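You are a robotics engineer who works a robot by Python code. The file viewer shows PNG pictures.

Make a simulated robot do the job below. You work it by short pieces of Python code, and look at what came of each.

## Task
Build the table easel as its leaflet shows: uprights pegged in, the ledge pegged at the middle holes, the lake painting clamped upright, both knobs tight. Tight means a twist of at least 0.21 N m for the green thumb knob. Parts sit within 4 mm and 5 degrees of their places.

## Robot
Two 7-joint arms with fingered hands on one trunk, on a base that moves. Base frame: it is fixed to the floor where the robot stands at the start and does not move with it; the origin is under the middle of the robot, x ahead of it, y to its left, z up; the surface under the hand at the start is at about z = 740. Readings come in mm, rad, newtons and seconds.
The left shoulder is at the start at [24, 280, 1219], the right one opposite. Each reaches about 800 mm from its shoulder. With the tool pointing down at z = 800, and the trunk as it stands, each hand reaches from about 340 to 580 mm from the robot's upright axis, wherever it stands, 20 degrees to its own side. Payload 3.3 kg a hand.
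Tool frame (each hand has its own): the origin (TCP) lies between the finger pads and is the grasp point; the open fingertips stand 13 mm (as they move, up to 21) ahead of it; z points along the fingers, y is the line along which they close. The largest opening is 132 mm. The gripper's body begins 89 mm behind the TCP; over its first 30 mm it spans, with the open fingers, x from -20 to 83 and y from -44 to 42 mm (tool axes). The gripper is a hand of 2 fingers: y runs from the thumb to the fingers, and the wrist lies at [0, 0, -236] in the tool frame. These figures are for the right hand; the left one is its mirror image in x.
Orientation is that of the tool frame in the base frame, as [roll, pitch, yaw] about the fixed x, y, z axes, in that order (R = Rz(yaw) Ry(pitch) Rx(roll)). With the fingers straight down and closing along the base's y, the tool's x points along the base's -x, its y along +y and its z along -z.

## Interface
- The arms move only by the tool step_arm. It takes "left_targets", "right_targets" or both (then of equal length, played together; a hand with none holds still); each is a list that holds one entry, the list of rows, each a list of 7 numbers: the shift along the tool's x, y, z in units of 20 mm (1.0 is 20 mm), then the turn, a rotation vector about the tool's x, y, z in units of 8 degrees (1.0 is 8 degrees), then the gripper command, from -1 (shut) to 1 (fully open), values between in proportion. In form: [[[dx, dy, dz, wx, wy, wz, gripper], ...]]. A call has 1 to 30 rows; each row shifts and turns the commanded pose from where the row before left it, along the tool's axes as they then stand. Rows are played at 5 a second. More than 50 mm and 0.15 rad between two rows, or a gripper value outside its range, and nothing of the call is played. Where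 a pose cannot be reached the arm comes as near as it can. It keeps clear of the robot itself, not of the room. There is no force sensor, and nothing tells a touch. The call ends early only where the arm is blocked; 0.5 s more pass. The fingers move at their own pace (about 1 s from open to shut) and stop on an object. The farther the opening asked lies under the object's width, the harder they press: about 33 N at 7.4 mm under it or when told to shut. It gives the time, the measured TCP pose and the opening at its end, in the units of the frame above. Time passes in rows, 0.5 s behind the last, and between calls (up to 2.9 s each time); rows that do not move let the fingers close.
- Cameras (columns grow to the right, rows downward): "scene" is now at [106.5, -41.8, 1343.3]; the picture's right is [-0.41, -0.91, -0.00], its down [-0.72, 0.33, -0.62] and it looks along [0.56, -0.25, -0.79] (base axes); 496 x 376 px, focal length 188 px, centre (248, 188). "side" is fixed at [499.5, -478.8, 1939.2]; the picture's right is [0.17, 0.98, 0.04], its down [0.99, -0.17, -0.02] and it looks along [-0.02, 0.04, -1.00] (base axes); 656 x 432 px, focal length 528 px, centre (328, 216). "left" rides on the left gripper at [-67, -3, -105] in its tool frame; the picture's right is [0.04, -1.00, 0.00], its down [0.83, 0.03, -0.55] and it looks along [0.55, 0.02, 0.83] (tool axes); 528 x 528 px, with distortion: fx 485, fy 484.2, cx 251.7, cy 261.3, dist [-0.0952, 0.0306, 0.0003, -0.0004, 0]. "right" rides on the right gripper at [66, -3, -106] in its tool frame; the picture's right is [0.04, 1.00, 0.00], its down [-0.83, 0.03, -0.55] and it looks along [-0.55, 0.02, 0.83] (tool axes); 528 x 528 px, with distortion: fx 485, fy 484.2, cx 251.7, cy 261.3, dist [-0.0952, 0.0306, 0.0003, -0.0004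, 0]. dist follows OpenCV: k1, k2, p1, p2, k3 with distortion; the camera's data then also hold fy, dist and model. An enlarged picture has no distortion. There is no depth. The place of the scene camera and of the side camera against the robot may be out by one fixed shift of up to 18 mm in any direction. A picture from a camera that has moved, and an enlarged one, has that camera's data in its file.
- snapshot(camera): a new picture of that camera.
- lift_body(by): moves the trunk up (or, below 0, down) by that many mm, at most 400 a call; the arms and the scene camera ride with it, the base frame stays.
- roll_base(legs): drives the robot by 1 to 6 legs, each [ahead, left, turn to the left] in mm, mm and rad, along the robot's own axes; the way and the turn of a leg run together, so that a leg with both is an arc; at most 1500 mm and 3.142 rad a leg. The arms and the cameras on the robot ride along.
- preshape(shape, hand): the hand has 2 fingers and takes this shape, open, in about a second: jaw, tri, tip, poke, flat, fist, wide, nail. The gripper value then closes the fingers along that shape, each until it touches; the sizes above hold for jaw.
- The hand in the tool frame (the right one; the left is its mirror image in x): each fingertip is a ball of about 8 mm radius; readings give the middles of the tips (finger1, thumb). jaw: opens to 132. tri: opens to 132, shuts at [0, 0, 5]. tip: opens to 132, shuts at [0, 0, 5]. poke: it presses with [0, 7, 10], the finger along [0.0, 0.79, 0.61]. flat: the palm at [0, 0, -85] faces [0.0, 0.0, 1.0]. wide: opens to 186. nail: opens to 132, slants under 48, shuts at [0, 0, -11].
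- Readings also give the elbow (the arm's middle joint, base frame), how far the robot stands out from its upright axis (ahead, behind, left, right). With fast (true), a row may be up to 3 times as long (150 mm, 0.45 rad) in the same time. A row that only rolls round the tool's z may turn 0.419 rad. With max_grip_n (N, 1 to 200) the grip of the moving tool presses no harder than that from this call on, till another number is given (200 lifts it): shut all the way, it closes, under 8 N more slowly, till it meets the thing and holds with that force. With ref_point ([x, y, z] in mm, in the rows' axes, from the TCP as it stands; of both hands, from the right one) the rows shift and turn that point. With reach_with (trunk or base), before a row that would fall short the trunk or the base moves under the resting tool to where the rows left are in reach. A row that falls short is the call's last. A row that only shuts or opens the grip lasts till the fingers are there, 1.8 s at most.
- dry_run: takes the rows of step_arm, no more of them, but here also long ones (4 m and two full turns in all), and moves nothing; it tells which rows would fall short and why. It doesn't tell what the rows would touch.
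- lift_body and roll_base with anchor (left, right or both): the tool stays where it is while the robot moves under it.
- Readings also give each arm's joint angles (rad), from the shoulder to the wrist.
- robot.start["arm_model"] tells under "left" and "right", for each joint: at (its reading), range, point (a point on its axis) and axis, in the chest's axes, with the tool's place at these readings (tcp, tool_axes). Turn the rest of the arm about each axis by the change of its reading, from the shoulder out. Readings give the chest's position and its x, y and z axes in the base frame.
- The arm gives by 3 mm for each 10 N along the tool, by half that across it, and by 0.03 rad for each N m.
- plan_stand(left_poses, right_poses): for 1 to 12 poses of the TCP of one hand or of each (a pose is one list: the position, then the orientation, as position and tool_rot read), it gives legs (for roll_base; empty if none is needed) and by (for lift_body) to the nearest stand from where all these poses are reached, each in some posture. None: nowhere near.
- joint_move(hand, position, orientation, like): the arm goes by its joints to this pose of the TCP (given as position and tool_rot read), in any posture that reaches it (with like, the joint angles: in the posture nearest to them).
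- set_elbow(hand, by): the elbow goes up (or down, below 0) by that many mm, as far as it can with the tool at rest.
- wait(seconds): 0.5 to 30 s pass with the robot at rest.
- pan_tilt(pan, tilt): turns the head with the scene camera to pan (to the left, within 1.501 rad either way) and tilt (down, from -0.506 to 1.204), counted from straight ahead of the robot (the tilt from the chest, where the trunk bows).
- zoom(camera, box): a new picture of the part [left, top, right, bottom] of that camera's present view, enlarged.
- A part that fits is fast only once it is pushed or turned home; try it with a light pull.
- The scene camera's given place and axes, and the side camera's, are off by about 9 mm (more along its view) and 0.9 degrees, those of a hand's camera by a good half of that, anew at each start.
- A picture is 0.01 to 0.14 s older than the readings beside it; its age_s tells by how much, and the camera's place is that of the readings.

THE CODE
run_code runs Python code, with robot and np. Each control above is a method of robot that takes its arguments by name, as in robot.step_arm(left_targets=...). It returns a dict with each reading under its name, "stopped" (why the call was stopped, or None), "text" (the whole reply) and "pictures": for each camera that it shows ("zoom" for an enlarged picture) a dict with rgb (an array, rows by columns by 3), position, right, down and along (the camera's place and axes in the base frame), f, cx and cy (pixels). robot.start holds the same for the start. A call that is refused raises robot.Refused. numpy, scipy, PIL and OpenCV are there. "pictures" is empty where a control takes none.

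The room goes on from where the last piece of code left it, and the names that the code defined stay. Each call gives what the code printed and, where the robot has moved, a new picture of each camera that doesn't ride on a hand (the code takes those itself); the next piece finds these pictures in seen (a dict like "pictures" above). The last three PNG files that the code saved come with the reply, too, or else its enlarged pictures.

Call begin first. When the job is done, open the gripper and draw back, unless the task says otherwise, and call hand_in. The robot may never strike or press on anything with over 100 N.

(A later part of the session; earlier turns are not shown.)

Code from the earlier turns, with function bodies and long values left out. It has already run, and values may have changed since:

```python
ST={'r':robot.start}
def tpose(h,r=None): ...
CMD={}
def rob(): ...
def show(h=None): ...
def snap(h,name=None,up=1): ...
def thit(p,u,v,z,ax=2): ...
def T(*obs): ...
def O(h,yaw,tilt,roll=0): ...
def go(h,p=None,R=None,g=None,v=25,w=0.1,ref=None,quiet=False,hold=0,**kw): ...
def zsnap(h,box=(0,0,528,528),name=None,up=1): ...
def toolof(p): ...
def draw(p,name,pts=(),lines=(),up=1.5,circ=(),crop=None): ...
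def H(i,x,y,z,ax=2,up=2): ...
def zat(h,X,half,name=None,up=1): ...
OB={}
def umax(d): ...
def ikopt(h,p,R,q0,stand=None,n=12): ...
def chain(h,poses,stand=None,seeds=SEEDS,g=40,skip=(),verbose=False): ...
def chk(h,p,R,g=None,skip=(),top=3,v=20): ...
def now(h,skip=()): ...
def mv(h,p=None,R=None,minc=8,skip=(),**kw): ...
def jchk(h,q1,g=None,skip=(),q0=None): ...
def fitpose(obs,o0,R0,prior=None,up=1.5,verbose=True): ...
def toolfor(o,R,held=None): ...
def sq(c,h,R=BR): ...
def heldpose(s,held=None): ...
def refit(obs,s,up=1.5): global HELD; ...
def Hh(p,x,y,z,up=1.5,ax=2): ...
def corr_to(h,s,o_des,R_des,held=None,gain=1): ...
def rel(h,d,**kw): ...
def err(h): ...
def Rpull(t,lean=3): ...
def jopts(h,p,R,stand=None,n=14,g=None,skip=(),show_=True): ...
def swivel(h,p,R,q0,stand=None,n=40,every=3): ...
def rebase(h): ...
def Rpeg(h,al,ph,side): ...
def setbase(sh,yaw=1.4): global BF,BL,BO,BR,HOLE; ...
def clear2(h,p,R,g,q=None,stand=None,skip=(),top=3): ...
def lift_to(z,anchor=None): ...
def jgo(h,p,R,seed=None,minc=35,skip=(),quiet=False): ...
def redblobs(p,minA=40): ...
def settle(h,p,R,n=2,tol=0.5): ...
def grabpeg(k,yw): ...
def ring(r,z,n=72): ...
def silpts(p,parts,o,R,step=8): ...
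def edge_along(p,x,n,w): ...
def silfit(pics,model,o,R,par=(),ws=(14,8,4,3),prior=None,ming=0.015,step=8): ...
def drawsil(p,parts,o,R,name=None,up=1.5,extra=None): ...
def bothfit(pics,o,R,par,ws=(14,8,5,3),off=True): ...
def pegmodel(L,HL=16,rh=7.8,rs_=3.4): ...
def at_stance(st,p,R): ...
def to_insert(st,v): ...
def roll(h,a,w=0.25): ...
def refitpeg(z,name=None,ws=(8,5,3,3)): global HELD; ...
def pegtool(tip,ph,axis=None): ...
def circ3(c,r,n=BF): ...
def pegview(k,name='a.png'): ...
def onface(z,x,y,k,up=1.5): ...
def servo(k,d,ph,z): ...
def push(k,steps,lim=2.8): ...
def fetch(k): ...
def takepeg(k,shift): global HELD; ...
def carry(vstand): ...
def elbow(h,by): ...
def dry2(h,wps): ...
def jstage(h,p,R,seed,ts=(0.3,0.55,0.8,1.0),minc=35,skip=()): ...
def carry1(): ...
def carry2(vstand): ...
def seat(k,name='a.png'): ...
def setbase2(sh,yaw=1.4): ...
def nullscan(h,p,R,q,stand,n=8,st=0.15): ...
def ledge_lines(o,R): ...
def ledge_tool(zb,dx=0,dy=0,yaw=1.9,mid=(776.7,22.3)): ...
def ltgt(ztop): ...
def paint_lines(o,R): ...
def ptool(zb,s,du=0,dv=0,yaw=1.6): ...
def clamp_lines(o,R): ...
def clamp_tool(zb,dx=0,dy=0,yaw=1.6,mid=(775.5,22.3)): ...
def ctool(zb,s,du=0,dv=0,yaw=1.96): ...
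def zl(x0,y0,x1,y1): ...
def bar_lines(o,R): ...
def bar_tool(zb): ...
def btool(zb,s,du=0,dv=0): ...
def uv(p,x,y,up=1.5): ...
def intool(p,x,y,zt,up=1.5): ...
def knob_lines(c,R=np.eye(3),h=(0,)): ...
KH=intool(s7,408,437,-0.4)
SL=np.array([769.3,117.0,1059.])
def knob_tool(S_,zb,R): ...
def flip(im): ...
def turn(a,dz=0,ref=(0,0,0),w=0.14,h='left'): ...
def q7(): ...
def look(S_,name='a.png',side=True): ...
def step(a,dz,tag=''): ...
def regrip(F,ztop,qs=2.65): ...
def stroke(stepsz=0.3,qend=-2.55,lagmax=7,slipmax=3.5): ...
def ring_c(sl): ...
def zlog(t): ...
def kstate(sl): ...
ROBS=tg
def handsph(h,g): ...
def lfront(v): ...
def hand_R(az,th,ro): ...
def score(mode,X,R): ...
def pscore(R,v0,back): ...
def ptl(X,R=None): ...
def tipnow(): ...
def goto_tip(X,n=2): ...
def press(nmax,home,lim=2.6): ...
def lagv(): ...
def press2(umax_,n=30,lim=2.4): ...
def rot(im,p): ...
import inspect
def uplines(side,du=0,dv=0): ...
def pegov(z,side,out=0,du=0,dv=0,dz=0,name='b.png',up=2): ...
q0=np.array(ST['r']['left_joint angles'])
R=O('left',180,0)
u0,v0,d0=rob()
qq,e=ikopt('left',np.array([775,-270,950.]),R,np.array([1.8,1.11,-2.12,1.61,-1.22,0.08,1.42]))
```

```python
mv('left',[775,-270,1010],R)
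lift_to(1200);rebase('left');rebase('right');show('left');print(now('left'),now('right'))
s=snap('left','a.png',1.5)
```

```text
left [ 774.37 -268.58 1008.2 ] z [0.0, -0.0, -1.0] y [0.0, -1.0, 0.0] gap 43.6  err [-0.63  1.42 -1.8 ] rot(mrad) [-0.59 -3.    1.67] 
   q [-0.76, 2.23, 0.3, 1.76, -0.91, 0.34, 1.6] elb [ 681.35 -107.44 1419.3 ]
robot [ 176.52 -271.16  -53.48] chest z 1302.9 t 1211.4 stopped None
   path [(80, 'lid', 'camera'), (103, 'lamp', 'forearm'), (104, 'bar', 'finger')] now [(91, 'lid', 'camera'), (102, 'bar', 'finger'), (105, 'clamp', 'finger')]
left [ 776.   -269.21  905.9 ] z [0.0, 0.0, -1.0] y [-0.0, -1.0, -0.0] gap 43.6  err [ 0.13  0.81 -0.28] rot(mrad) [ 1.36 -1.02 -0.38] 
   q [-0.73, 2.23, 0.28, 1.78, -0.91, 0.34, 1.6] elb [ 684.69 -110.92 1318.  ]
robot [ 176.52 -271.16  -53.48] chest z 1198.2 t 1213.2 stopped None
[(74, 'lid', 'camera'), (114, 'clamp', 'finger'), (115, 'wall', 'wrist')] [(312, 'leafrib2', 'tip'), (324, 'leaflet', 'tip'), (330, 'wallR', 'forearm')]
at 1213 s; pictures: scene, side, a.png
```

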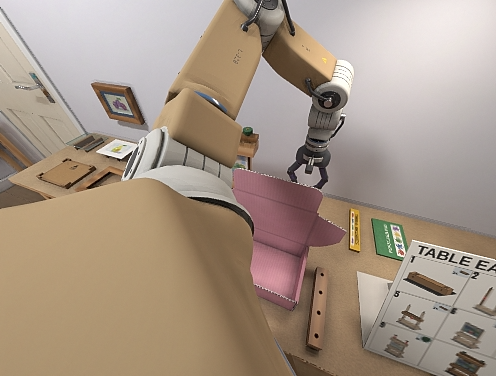

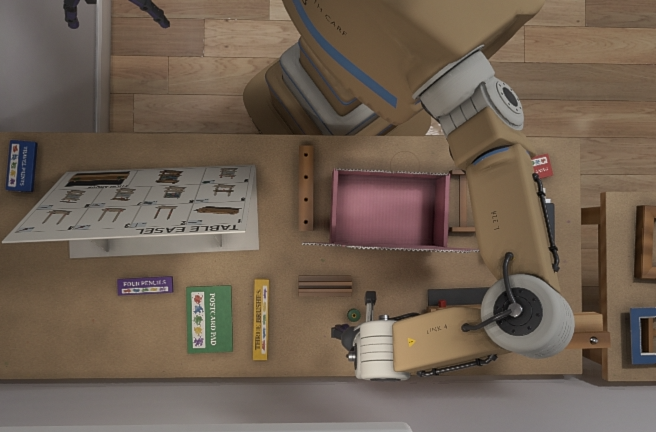

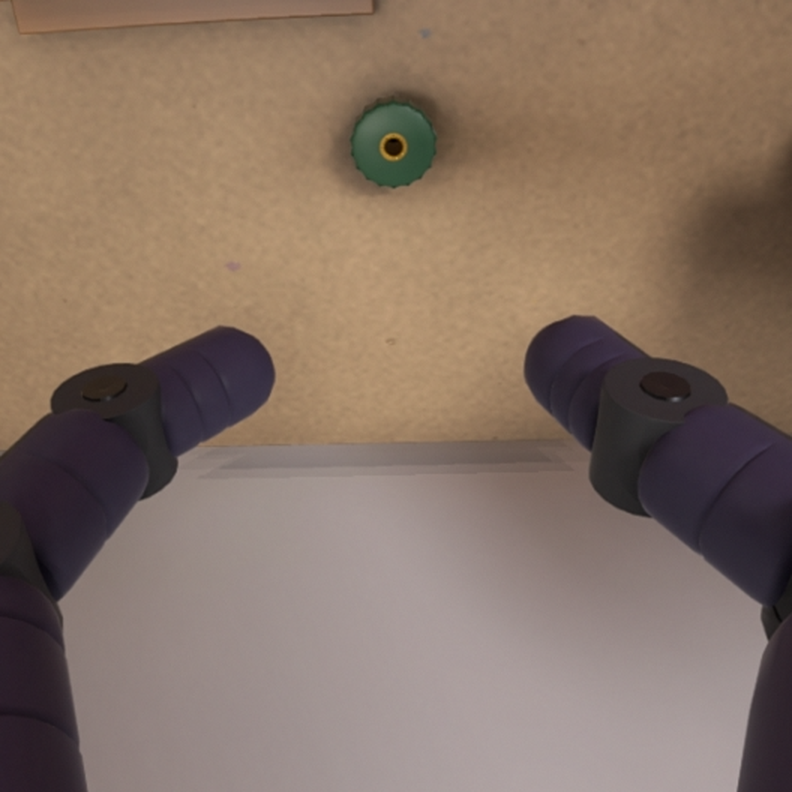

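```python
print(H(uv(s,393,146,1.5),758.5) if False else thit(*uv(s,393,146,1.5),758.5) if True else '')
print(dry2('left',[([775,-270,755],R)]))
```

```text
[ 775.62 -269.42  758.5 ]
left hand would fall short: row 4 (row 4: joint 1 at its end (1 is at the shoulder); short by 19.0 mm and 0.0 rad; another posture of the arm reaches the last p
at 1213 s; pictures: scene, side
```

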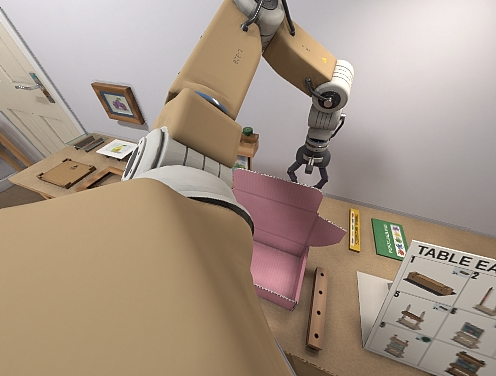

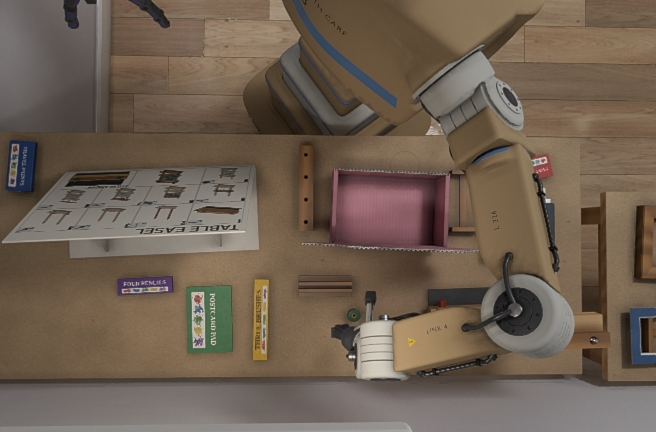

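```python
lift_to(1135);rebase('left');rebase('right');show('left');print(now('left'),now('right'))
print(dry2('left',[([775,-270,755],R)]))
KB=np.array([775.6,-269.4,758.5])
mv('left',KB+[0,0,25]-R@KH,R,v=12,skip=('knobB',))
sl=zsnap('left',(170,110,350,290),'a.png',1.5)
```

```text
left [ 775.41 -270.53  843.3 ] z [-0.0, 0.0, -1.0] y [-0.0, -1.0, -0.0] gap 43.6  err [ 0.32  0.37 -0.18] rot(mrad) [-0.36  0.25 -0.06] 
   q [-0.69, 2.22, 0.28, 1.79, -0.92, 0.34, 1.6] elb [ 687.49 -105.97 1253.8 ]
robot [ 176.52 -271.16  -53.48] chest z 1133.9 t 1214.5 stopped None
[(72, 'knobB', 'tip'), (74, 'lid', 'camera'), (76, 'pholder2', 'tip')] [(288, 'table', 'finger'), (290, 'leafrib2', 'tip'), (292, 'leaflet', 'tip')]
every row is in reach
left [ 775.86 -267.21  782.6 ] z [-0.0, 0.0, -1.0] y [-0.0, -1.0, -0.0] gap 43.6  err [ 0.69  1.52 -0.5 ] rot(mrad) [ 1.59  1.   -0.33] 
   q [-0.9, 2.21, 0.3, 1.74, -0.78, 0.24, 1.61] elb [ 699.57 -121.34 1219.6 ]
robot [ 176.52 -271.16  -53.48] chest z 1133.9 t 1216.1 stopped None
   path [(38, 'table', 'finger'), (43, 'pholder', 'tip'), (43, 'pholder2', 'tip')] now [(37, 'table', 'finger'), (43, 'pholder', 'tip'), (44, 'pholder2', 'tip')]
at 1216 s; pictures: scene, side, a.png
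```

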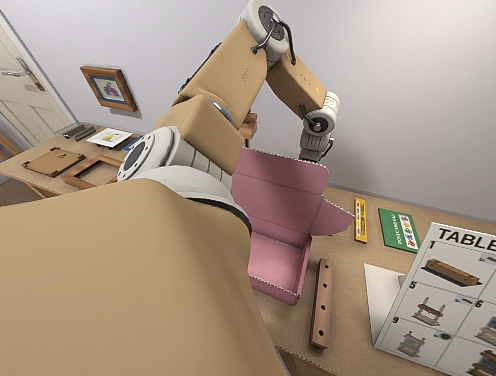

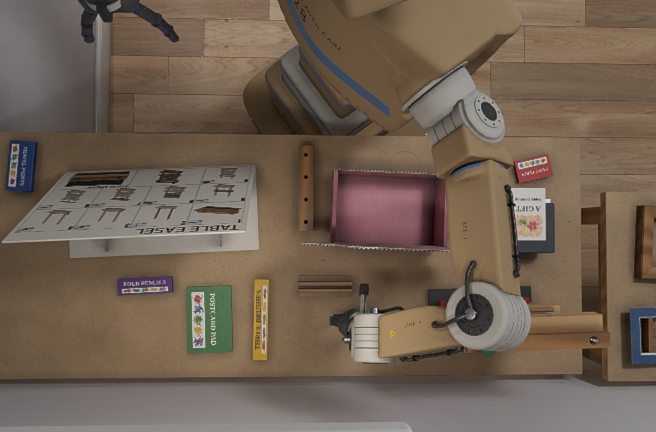

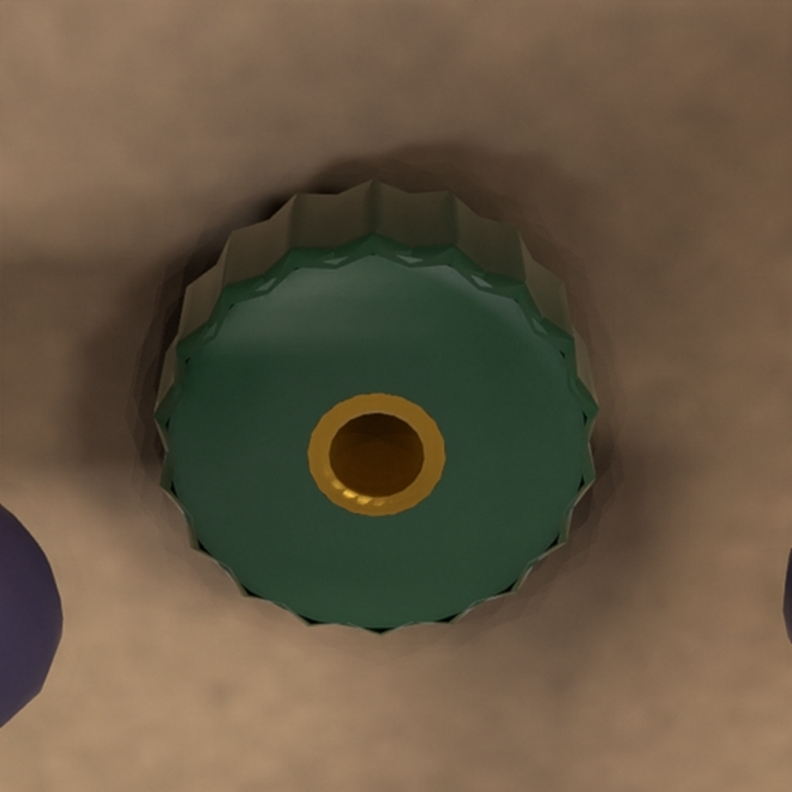

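```python
KB=thit(*uv(sl,376.5,454,1.5),758.5);print(KB)
tp,tR=toolof(sl);d=KB-(tp+tR@KH);print(d)
rel('left',[d[0],d[1],-14],v=5,quiet=True)
sl=zsnap('left',(170,160,350,340));c=ring_c(sl);KB=thit(sl,c[0],c[1],758.5);tp,tR=toolof(sl);d=KB-(tp+tR@KH);print(KB,d)
rel('left',d*[0.8,0.8,1],v=4,quiet=True)
sl=zsnap('left',(170,160,350,340),'a.png',1.5);c=ring_c(sl);KB=thit(sl,c[0],c[1],758.5);tp,tR=toolof(sl);print(KB,tR.T@(KB-tp),tp,ST['r']['left_fingertips'])
```

```text
[ 776.05 -270.24  758.5 ]
[ -0.23  -1.73 -24.3 ]
[ 783.41 -270.43  758.5 ] [  8.95  -0.13 -11.06]
[ 776.45 -270.02  758.5 ] [-6.44  0.3  -2.01] [ 782.88 -269.72  756.48] [[0.3, 29.3, 4.4], [0.3, -29.6, 3.8]]
at 1218 s; pictures: scene, side, a.png
```

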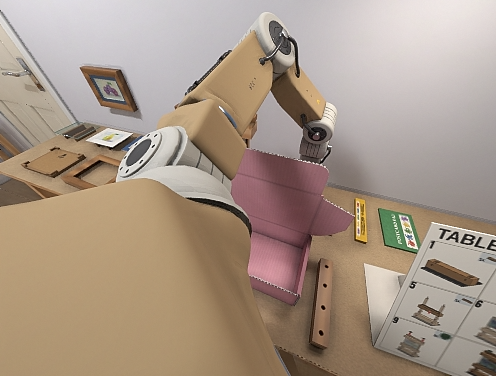

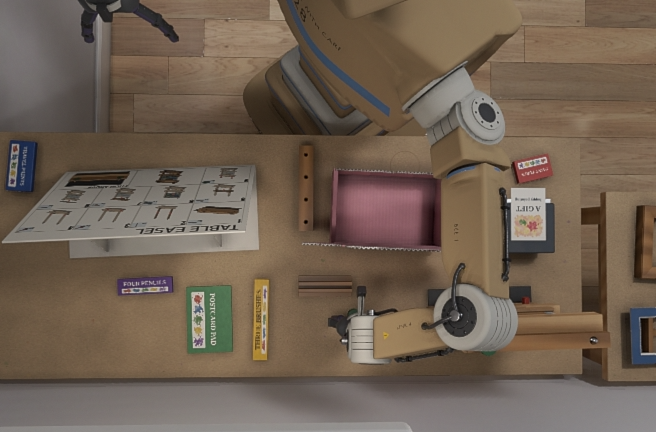

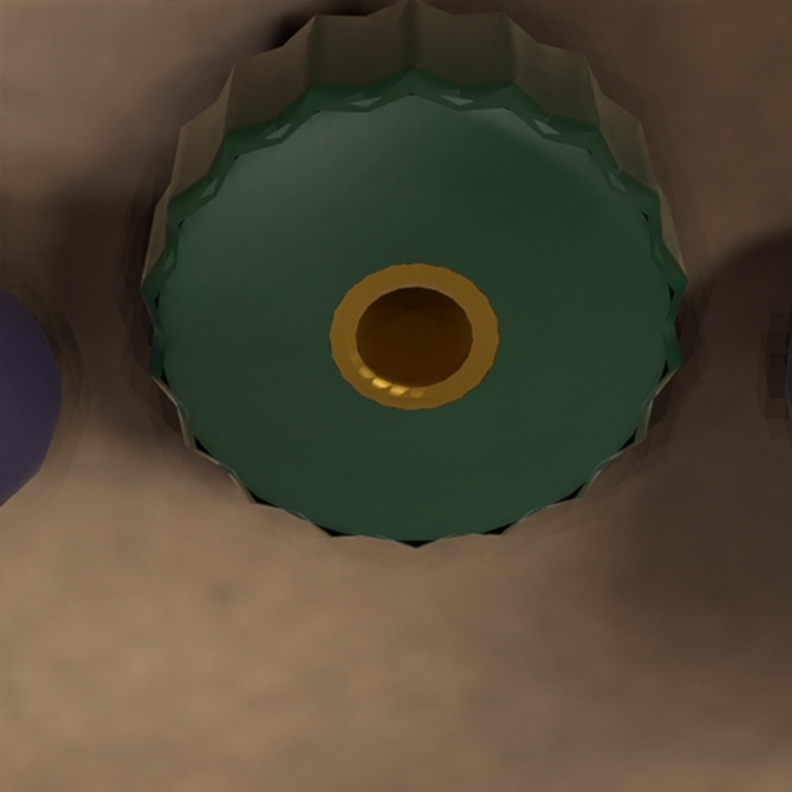

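```python
d=KB-(tp+tR@KH);rel('left',d*[0.9,0.9,0.6],v=3,quiet=True)
sl=zsnap('left',(170,160,350,340),'a.png',1.5);c=ring_c(sl);KB=thit(sl,c[0],c[1],758.5);tp,tR=toolof(sl);print(KB,tR.T@(KB-tp),tp,tpose('left')[0],ST['r']['left_fingertips'])
```

```text
[ 774.67 -269.97  758.5 ] [-1.38  0.61 -1.66] [ 776.04 -269.36  756.84] [ 776.01 -268.7   757.4 ] [[0.3, 29.3, 4.4], [0.3, -29.6, 3.8]]
at 1219 s; pictures: scene, side, a.png
```

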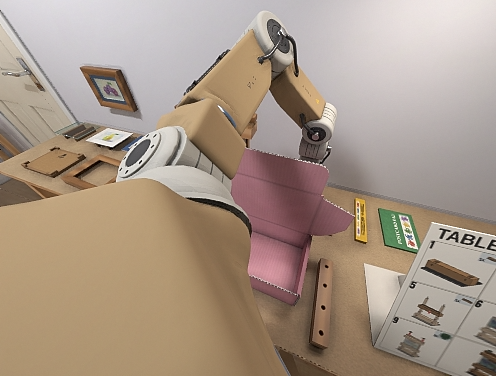

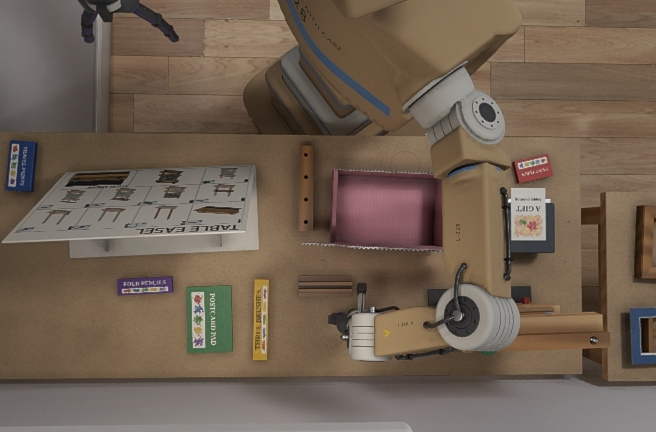

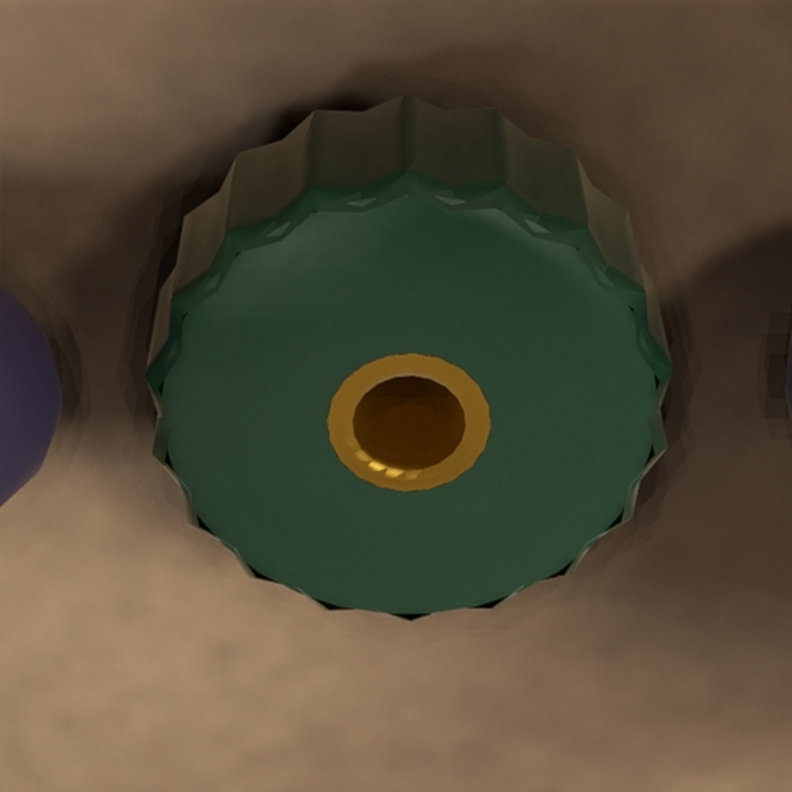

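```python
rel('left',[-0.9,0,0.6],quiet=True)
go('left',g=-1,hold=6,max_grip_n=15)
sl=zsnap('left',(170,160,350,340));c=ring_c(sl);print(c,intool(sl,c[0],c[1],-0.4,up=1))
rel('left',[0,0,30],v=6)
sl=zsnap('left',(170,160,350,340),'a.png',1.5);c=ring_c(sl);print(c,intool(sl,c[0],c[1],-0.4,up=1),ST['r']['left_fingertips'])
```

```text
left [ 774.   -270.57  758.3 ] z [-0.0, 0.0, -1.0] y [0.0, -1.0, -0.0] gap 26.6  err [-1.02 -0.34 -1.32] rot(mrad) [2.59 0.   0.67] 
   q [-1.0, 2.23, 0.32, 1.71, -0.73, 0.21, 1.61] elb [ 704.94 -133.61 1206.  ]
robot [ 176.52 -271.16  -53.48] chest z 1133.9 t 1222.3 stopped None
[267.51 291.24] [ 0.43  1.04 -0.4 ]
left [ 775.54 -270.1   789.  ] z [-0.0, 0.0, -1.0] y [0.0, -1.0, -0.0] gap 26.6  err [ 0.52  0.12 -0.62] rot(mrad) [2.59 0.   0.67] 
   q [-0.88, 2.22, 0.3, 1.74, -0.8, 0.25, 1.61] elb [ 697.77 -122.67 1223.9 ]
robot [ 176.52 -271.16  -53.48] chest z 1133.9 t 1223.8 stopped None
[267.47 291.27] [ 0.43  1.04 -0.4 ] [[-0.4, 20.6, 4.9], [0.5, -18.8, 4.5]]
at 1224 s; pictures: scene, side, a.png
```

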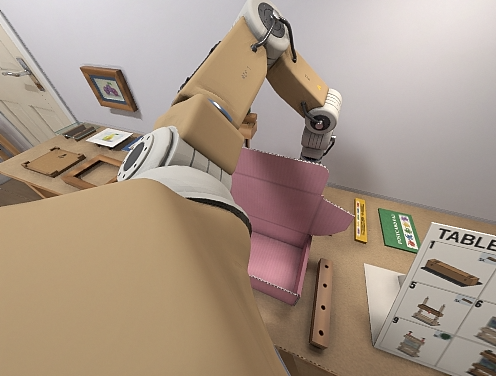

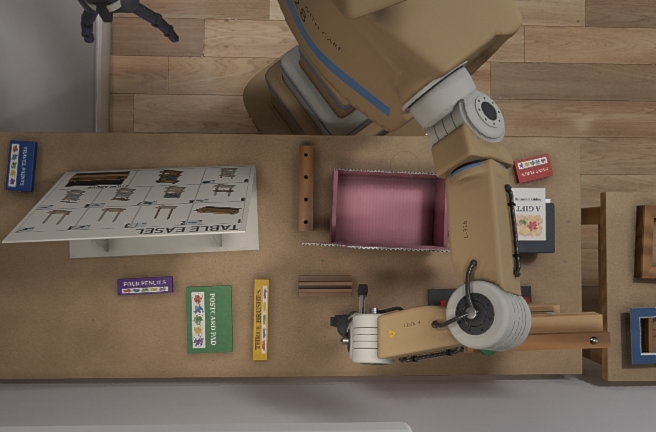

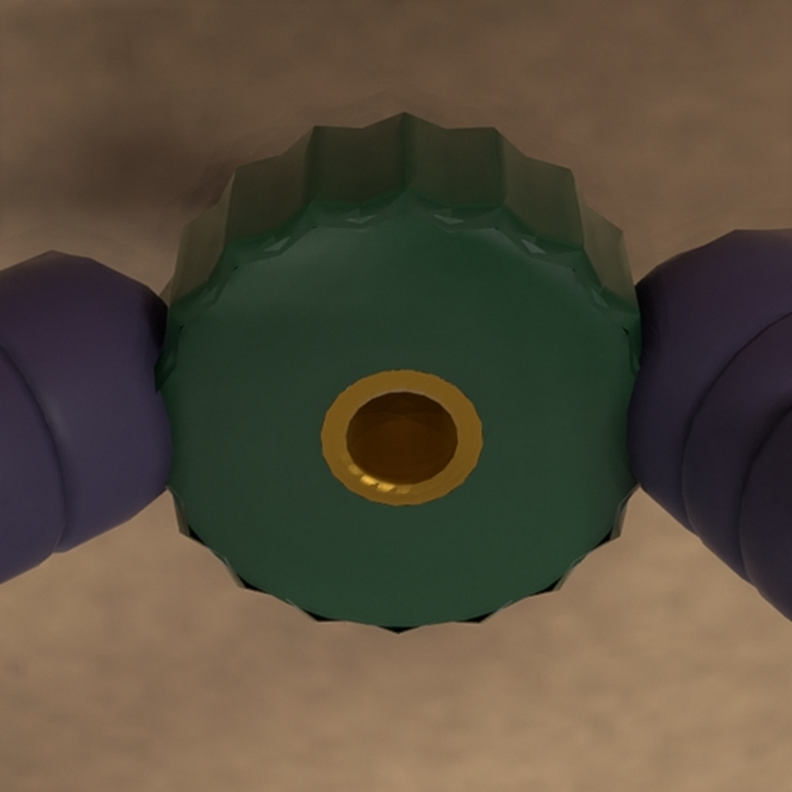

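```python
KH=np.array([0.43,1.0,-0.4])
if 'knobB' in OB: del OB['knobB']
lift_to(1400);rebase('left');show('left');print(now('left'))
mv('left',[775,-270,1120],R,v=20)
mv('left',[772,20,1125],R,v=25)
lift_to(1470);rebase('left');rebase('right');show('left');print(now('left'))
sl=zsnap('left',(170,160,350,340));c=ring_c(sl);print(c)
```

```text
left [ 774.75 -269.63 1054.4 ] z [-0.0, 0.0, -1.0] y [0.0, -1.0, -0.0] gap 26.6  err [-0.87 -0.13  0.41] rot(mrad) [ 1.1  -0.1   0.61] 
   q [-0.95, 2.24, 0.32, 1.71, -0.8, 0.27, 1.6] elb [ 694.23 -120.94 1485.7 ]
robot [ 176.52 -271.16  -53.48] chest z 1399.4 t 1227.6 stopped None
[(94, 'lamp', 'forearm'), (110, 'wall', 'wrist'), (116, 'bar', 'finger')]
left [ 775.52 -268.79 1121.6 ] z [0.0, 0.0, -1.0] y [0.0, -1.0, -0.0] gap 26.6  err [0.52 1.21 1.6 ] rot(mrad) [ 0.59 -1.    0.67] 
   q [-0.72, 2.24, 0.29, 1.76, -0.94, 0.38, 1.59] elb [ 681.61 -103.64 1523.6 ]
robot [ 176.52 -271.16  -53.48] chest z 1399.5 t 1228.7 stopped None
   path [(52, 'lamp', 'wrist'), (74, 'lamparm', 'wrist'), (113, 'wall', 'wrist')] now [(51, 'lamp', 'wrist'), (73, 'lamparm', 'wrist'), (118, 'wall', 'wrist')]
left [ 770.78   20.11 1123.5 ] z [0.0, -0.0, -1.0] y [0.0, -1.0, 0.0] gap 26.5  err [-1.22  0.11 -1.5 ] rot(mrad) [-1.59 -0.    0.67] 
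   q [0.44, 2.16, -1.11, 1.8, -0.88, 0.39, 0.86] elb [ 591.94   69.85 1531.3 ]
robot [ 176.52 -271.16  -53.48] chest z 1398.5 t 1231.6 stopped None
   path [(41, 'knobR', 'tip'), (50, 'stR', 'tip'), (58, 'lamp', 'wrist')] now [(61, 'bar', 'tip'), (68, 'knobR', 'tip'), (82, 'stR', 'tip')]
left [ 771.13   19.86 1196.5 ] z [-0.0, 0.0, -1.0] y [0.0, -1.0, -0.0] gap 26.5  err [ 0.39 -0.26  0.41] rot(mrad) [ 0.62 -1.7   1.15] 
   q [0.47, 2.15, -1.11, 1.79, -0.92, 0.39, 0.84] elb [ 587.36   71.7  1603.3 ]
robot [ 176.52 -271.16  -53.48] chest z 1470.5 t 1233.0 stopped None
[(111, 'wall', 'wrist'), (127, 'knobR', 'tip'), (134, 'bar', 'tip')]
[268.48 294.32]
at 1233 s; pictures: scene, side, 2156_zoom.png
```

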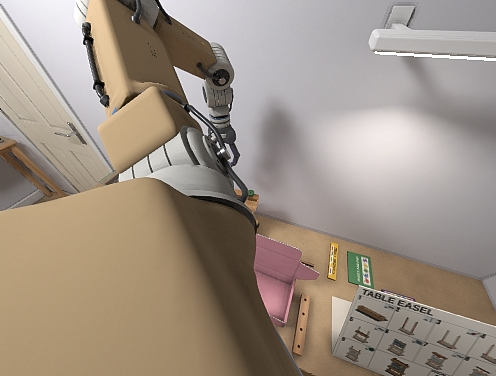

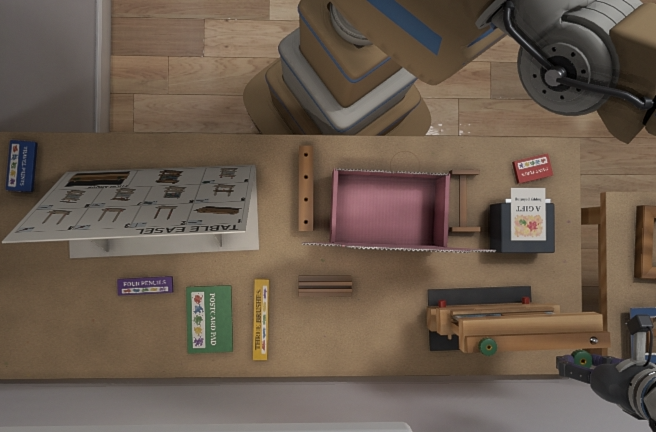

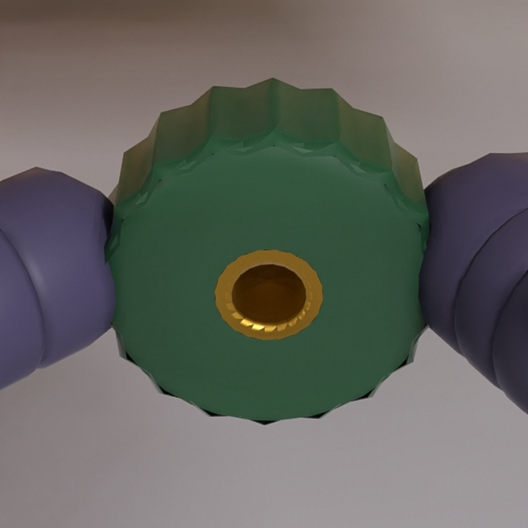

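```python
print(dry2('right',[ROBS]),chk('right',*ROBS))
mv('right',*ROBS);rebase('right')
pr=zat('right',SL,44);draw(pr,'a.png',lines=[[SL+[0,0,-12],SL+[0,0,0]]],up=1.5)
ss=zat('side',SL,18);draw(ss,'b.png',lines=[[SL+[0,0,-12],SL+[0,0,0]]],up=1.5)
```

```text
every row is in reach [(106, 'leaflet', 'tip'), (150, 'lid', 'tip'), (209, 'leafrib2', 'tip')]
right [ 514.47 -399.73 1116.7 ] z [0.43, 0.51, -0.74] y [-0.77, 0.64, 0.0] gap 132.2  err [4.47 0.27 1.7 ] rot(mrad) [-0.8   2.22  3.67] 
   q [1.37, -0.2, -1.88, 1.23, -0.56, 0.16, -0.33] elb [ 199.14 -621.41 1411.1 ]
robot [ 176.52 -271.16  -53.48] chest z 1473.5 t 1237.1 stopped None
   path [(106, 'leaflet', 'tip'), (150, 'lid', 'tip'), (209, 'leafrib2', 'tip')] now [(108, 'leaflet', 'tip'), (149, 'lid', 'tip'), (211, 'leafrib2', 'tip')]
at 1237 s; pictures: scene, side, a.png, b.png
```

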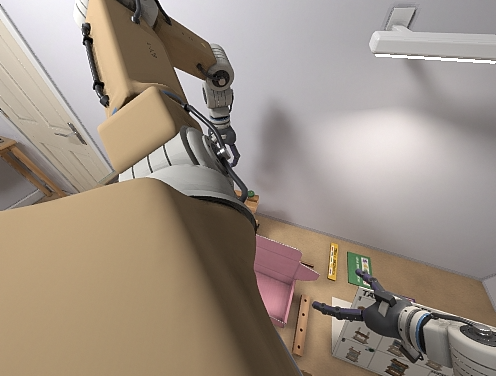

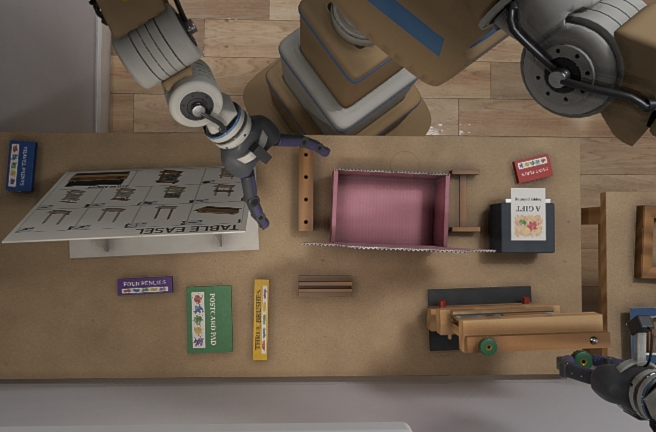

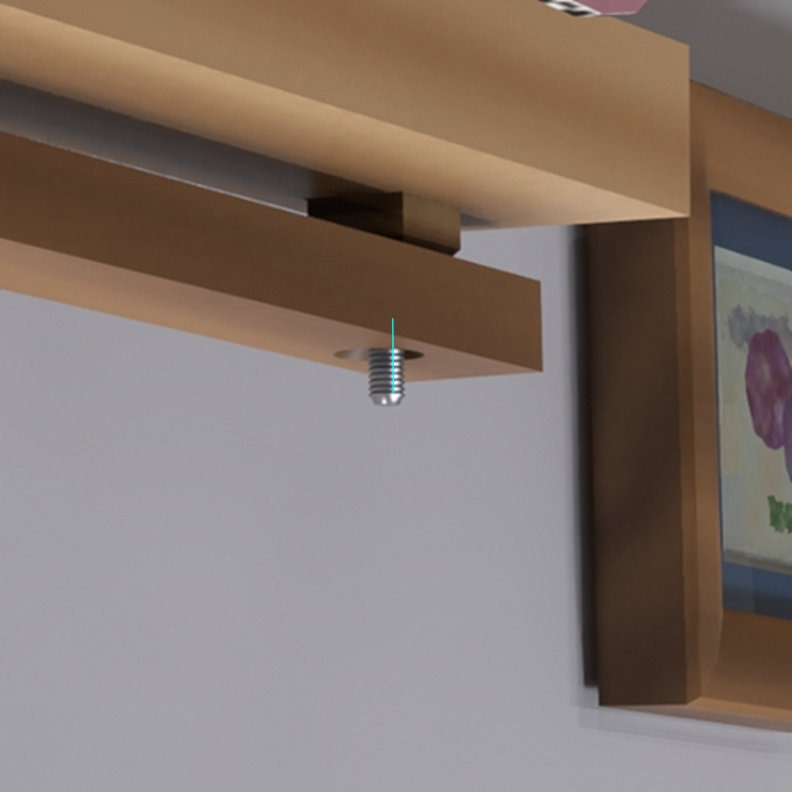

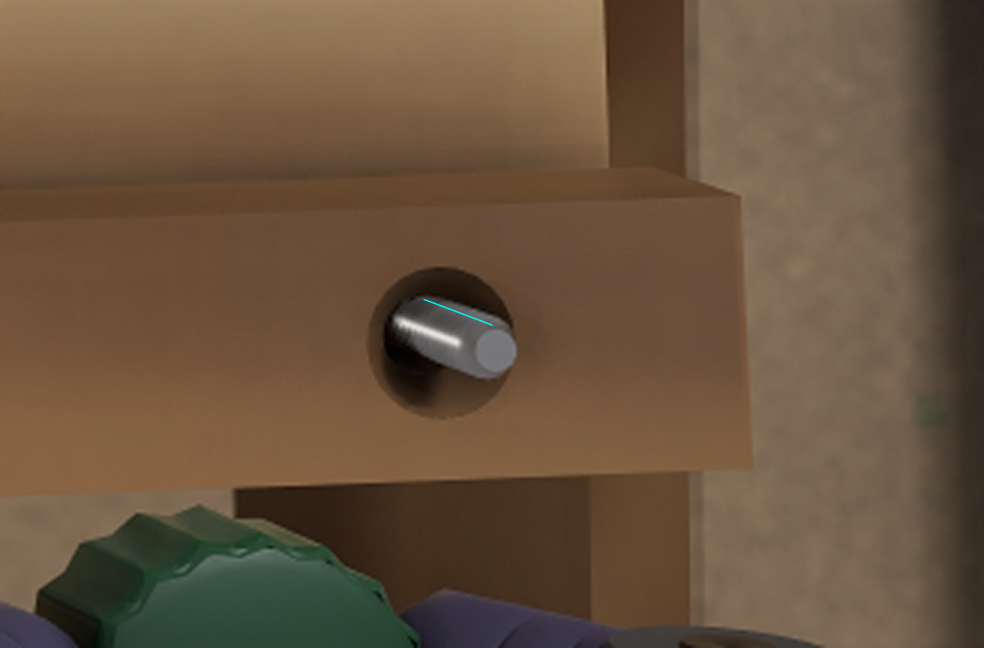

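```python
X1=thit(*uv(ss,496,350,1.5),1059);print(X1,T(uv(ss,496,350,1.5),uv(pr,387,404,1.5)))
mv('left',[X1[0]+8,X1[1],1135],R,v=20)
l1=zat('left',X1,50);draw(l1,'a.png',lines=[[X1+[0,0,-10],X1]],up=1.5)
```

```text
[ 771.68  117.35 1059.  ] (array([ 770.86,  116.72, 1060.65]), array([0.5, 0.5]))
left [ 780.76  115.89 1134.6 ] z [0.0, -0.01, -1.0] y [-0.0, -1.0, 0.01] gap 26.5  err [ 1.08 -1.46 -0.4 ] rot(mrad) [-7.59 -5.   -0.34] 
   q [0.54, 2.04, -1.53, 1.48, -0.64, 0.46, 0.62] elb [ 601.64   86.54 1565.4 ]
robot [ 176.5  -271.06  -53.48] chest z 1473.0 t 1239.5 stopped None
   path [(62, 'stL', 'tip'), (72, 'bar', 'tip'), (88, 'upL', 'tip')] now [(63, 'stL', 'tip'), (72, 'bar', 'tip'), (88, 'upL', 'tip')]
at 1239 s; pictures: scene, side, a.png
```

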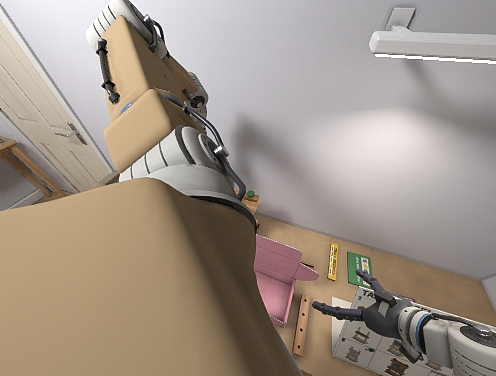

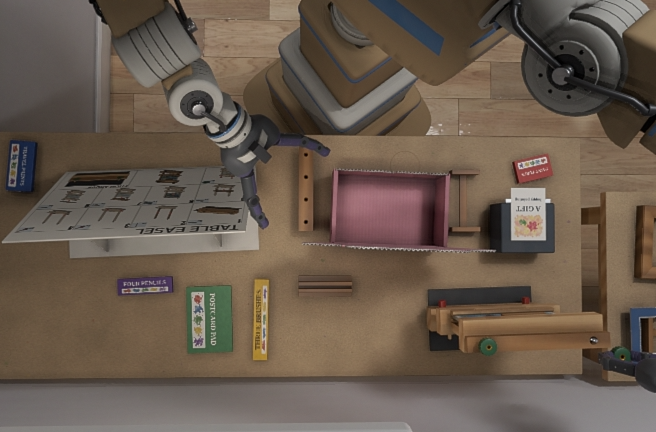

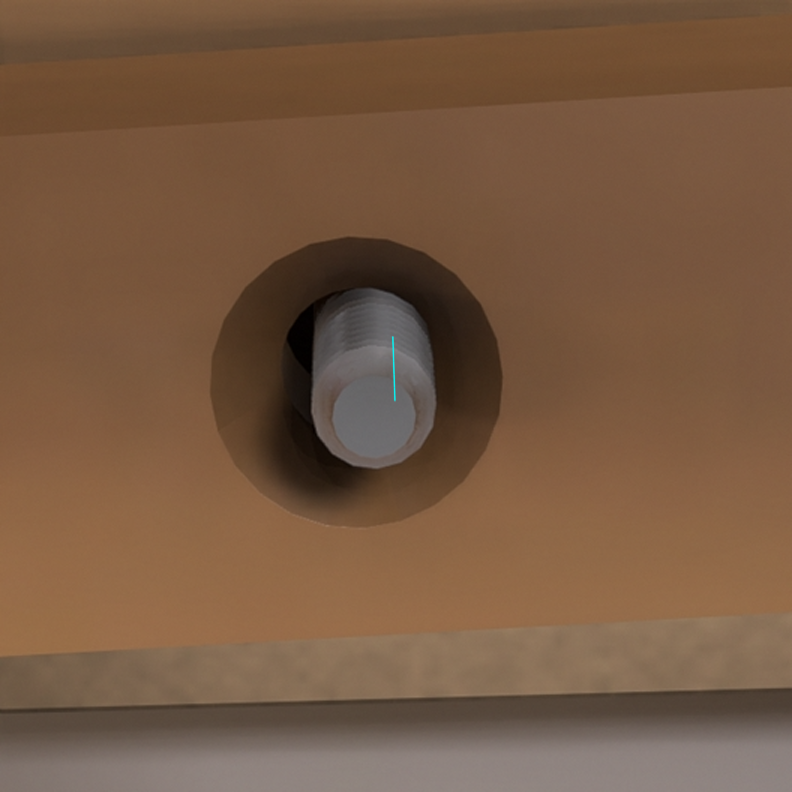

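```python
X2=thit(*uv(l1,374,416,1.5),1059.5);print(X2,T(uv(l1,374,416,1.5),uv(ss,496,350,1.5),uv(pr,387,404,1.5)))
S_=np.array([771.8,116.7,1059.3])
turn(-(2.6-q7()),ref=KH);show('left')
Rk=CMD['left'][1]
mv('left',knob_tool(S_,1059.3+8,Rk),Rk,v=10,minc=0)
pr,sl=look(S_)
```

```text
[ 772.24  116.37 1059.5 ] (array([ 771.15,  116.58, 1060.82]), array([0.7, 0.3, 0.9]))
left [ 780.13  115.99 1134.  ] z [0.0, -0.0, -1.0] y [0.92, 0.39, -0.0] gap 26.5  err [ 0.77  0.43 -1.  ] rot(mrad) [-2.99 -0.64 -1.33] 
   q [0.98, 2.01, -1.61, 1.41, -1.02, 0.33, 2.4] elb [ 585.15  111.   1530.5 ]
robot [ 176.52 -271.16  -53.48] chest z 1473.0 t 1242.8 stopped None
left [ 773.23  118.35 1085.  ] z [0.0, -0.0, -1.0] y [0.92, 0.39, -0.0] gap 26.5  err [ 2.18  2.44 -0.4 ] rot(mrad) [-2.99 -0.64 -3.33] 
   q [1.05, 1.95, -1.83, 1.4, -0.84, 0.3, 2.44] elb [ 592.53  107.6  1509.5 ]
robot [ 176.52 -271.16  -53.48] chest z 1473.0 t 1244.4 stopped None
   path [(12, 'stL', 'tip'), (23, 'bar', 'tip'), (38, 'upL', 'tip')] now [(18, 'stL', 'tip'), (22, 'bar', 'tip'), (39, 'upL', 'tip')]
knob top [ 774.   118.6 1085.4] err [ 2.2  2.4 -0.4 -3.  -0.6 -3.3] q7 2.443 gap 26.5
at 1244 s; pictures: scene, side, a.png, c.png
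```

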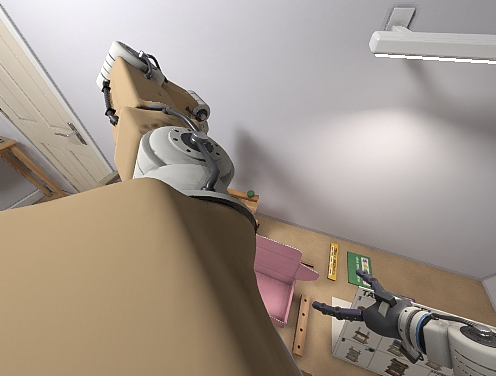

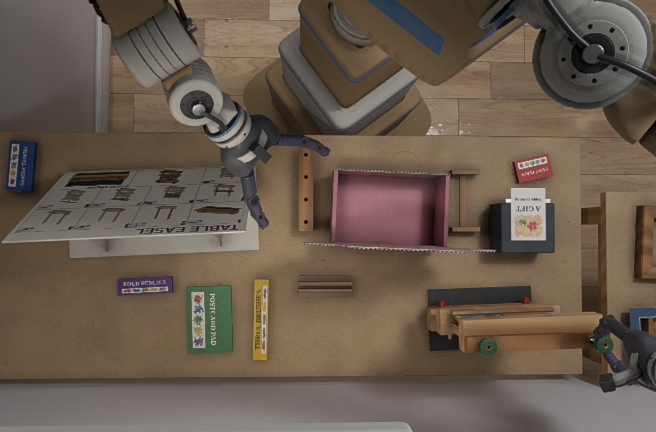

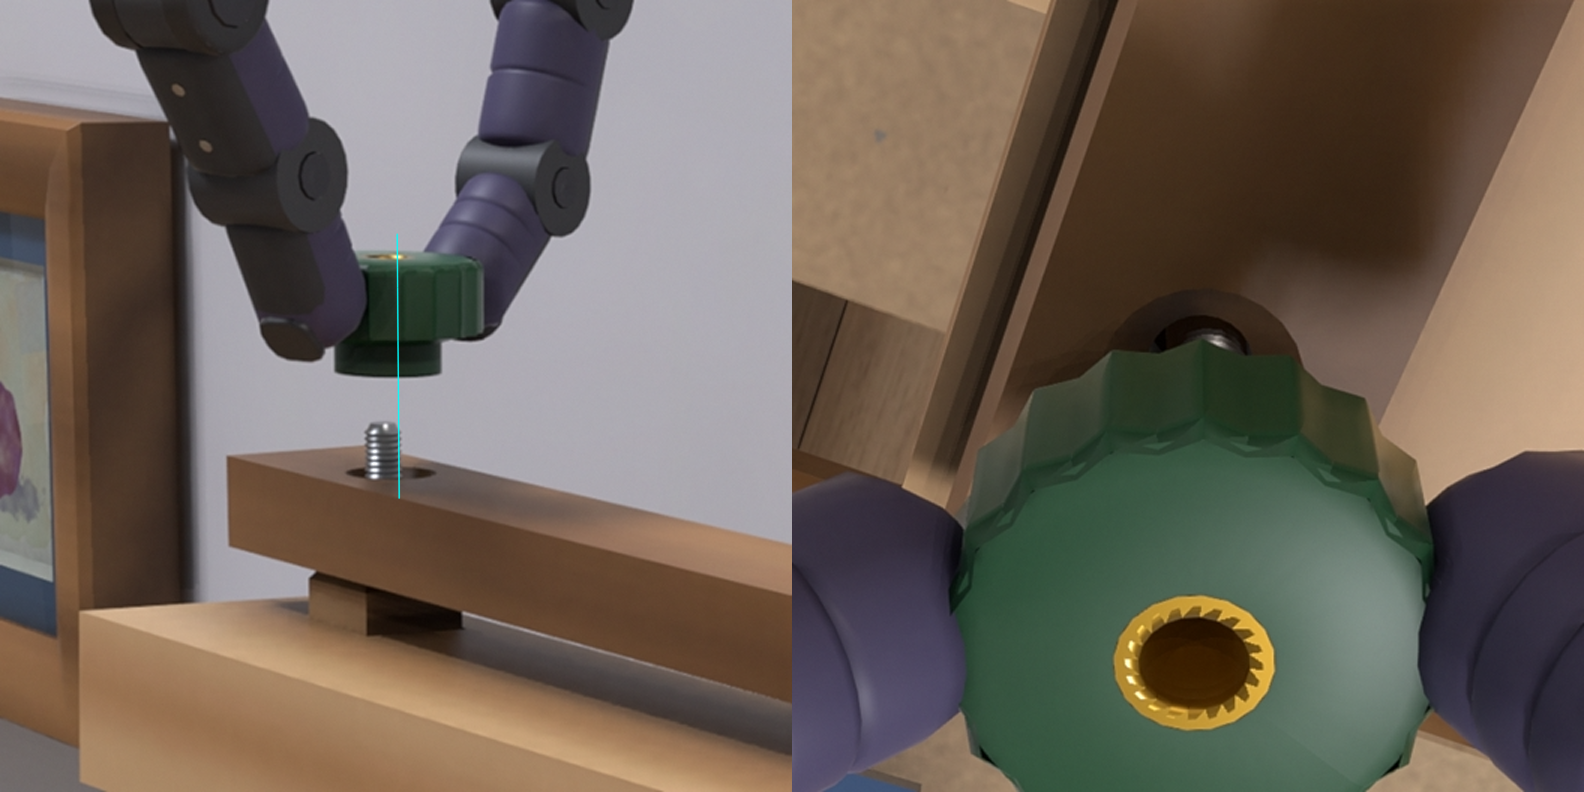

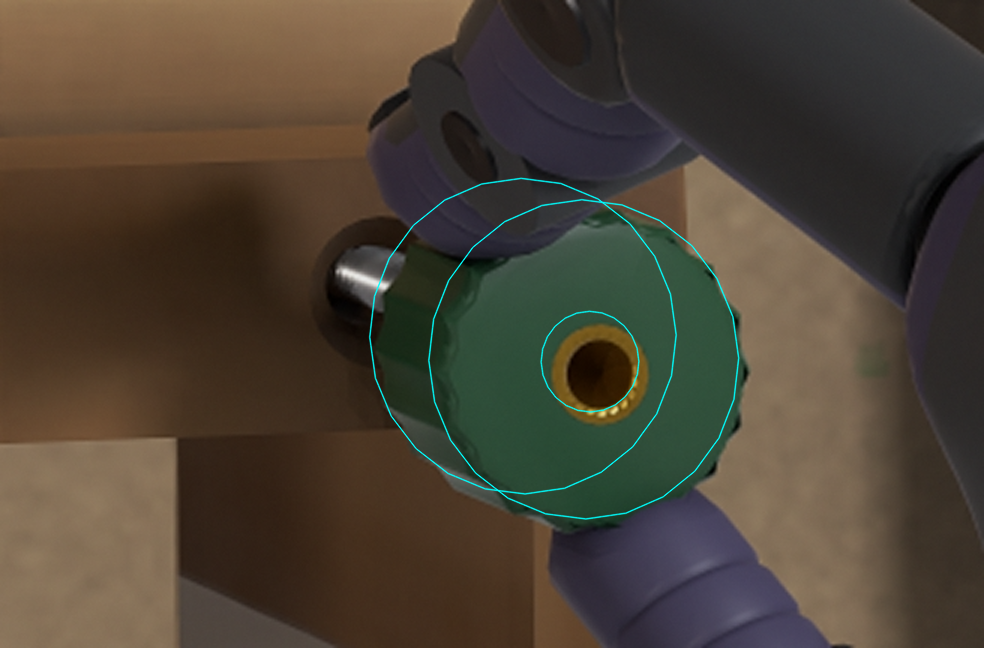

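```python
turn(-0.2,ref=KH)
rel('left',[-1.2,-0.4,-5],v=2,quiet=True)
pr,sl=look(S_)
```

```text
knob top [ 770.5  116.7 1079.8] err [-0.6  0.5 -1.3 -3.4 -0.4 -1.3] q7 2.637 gap 26.5
at 1246 s; pictures: scene, side, a.png, c.png
```

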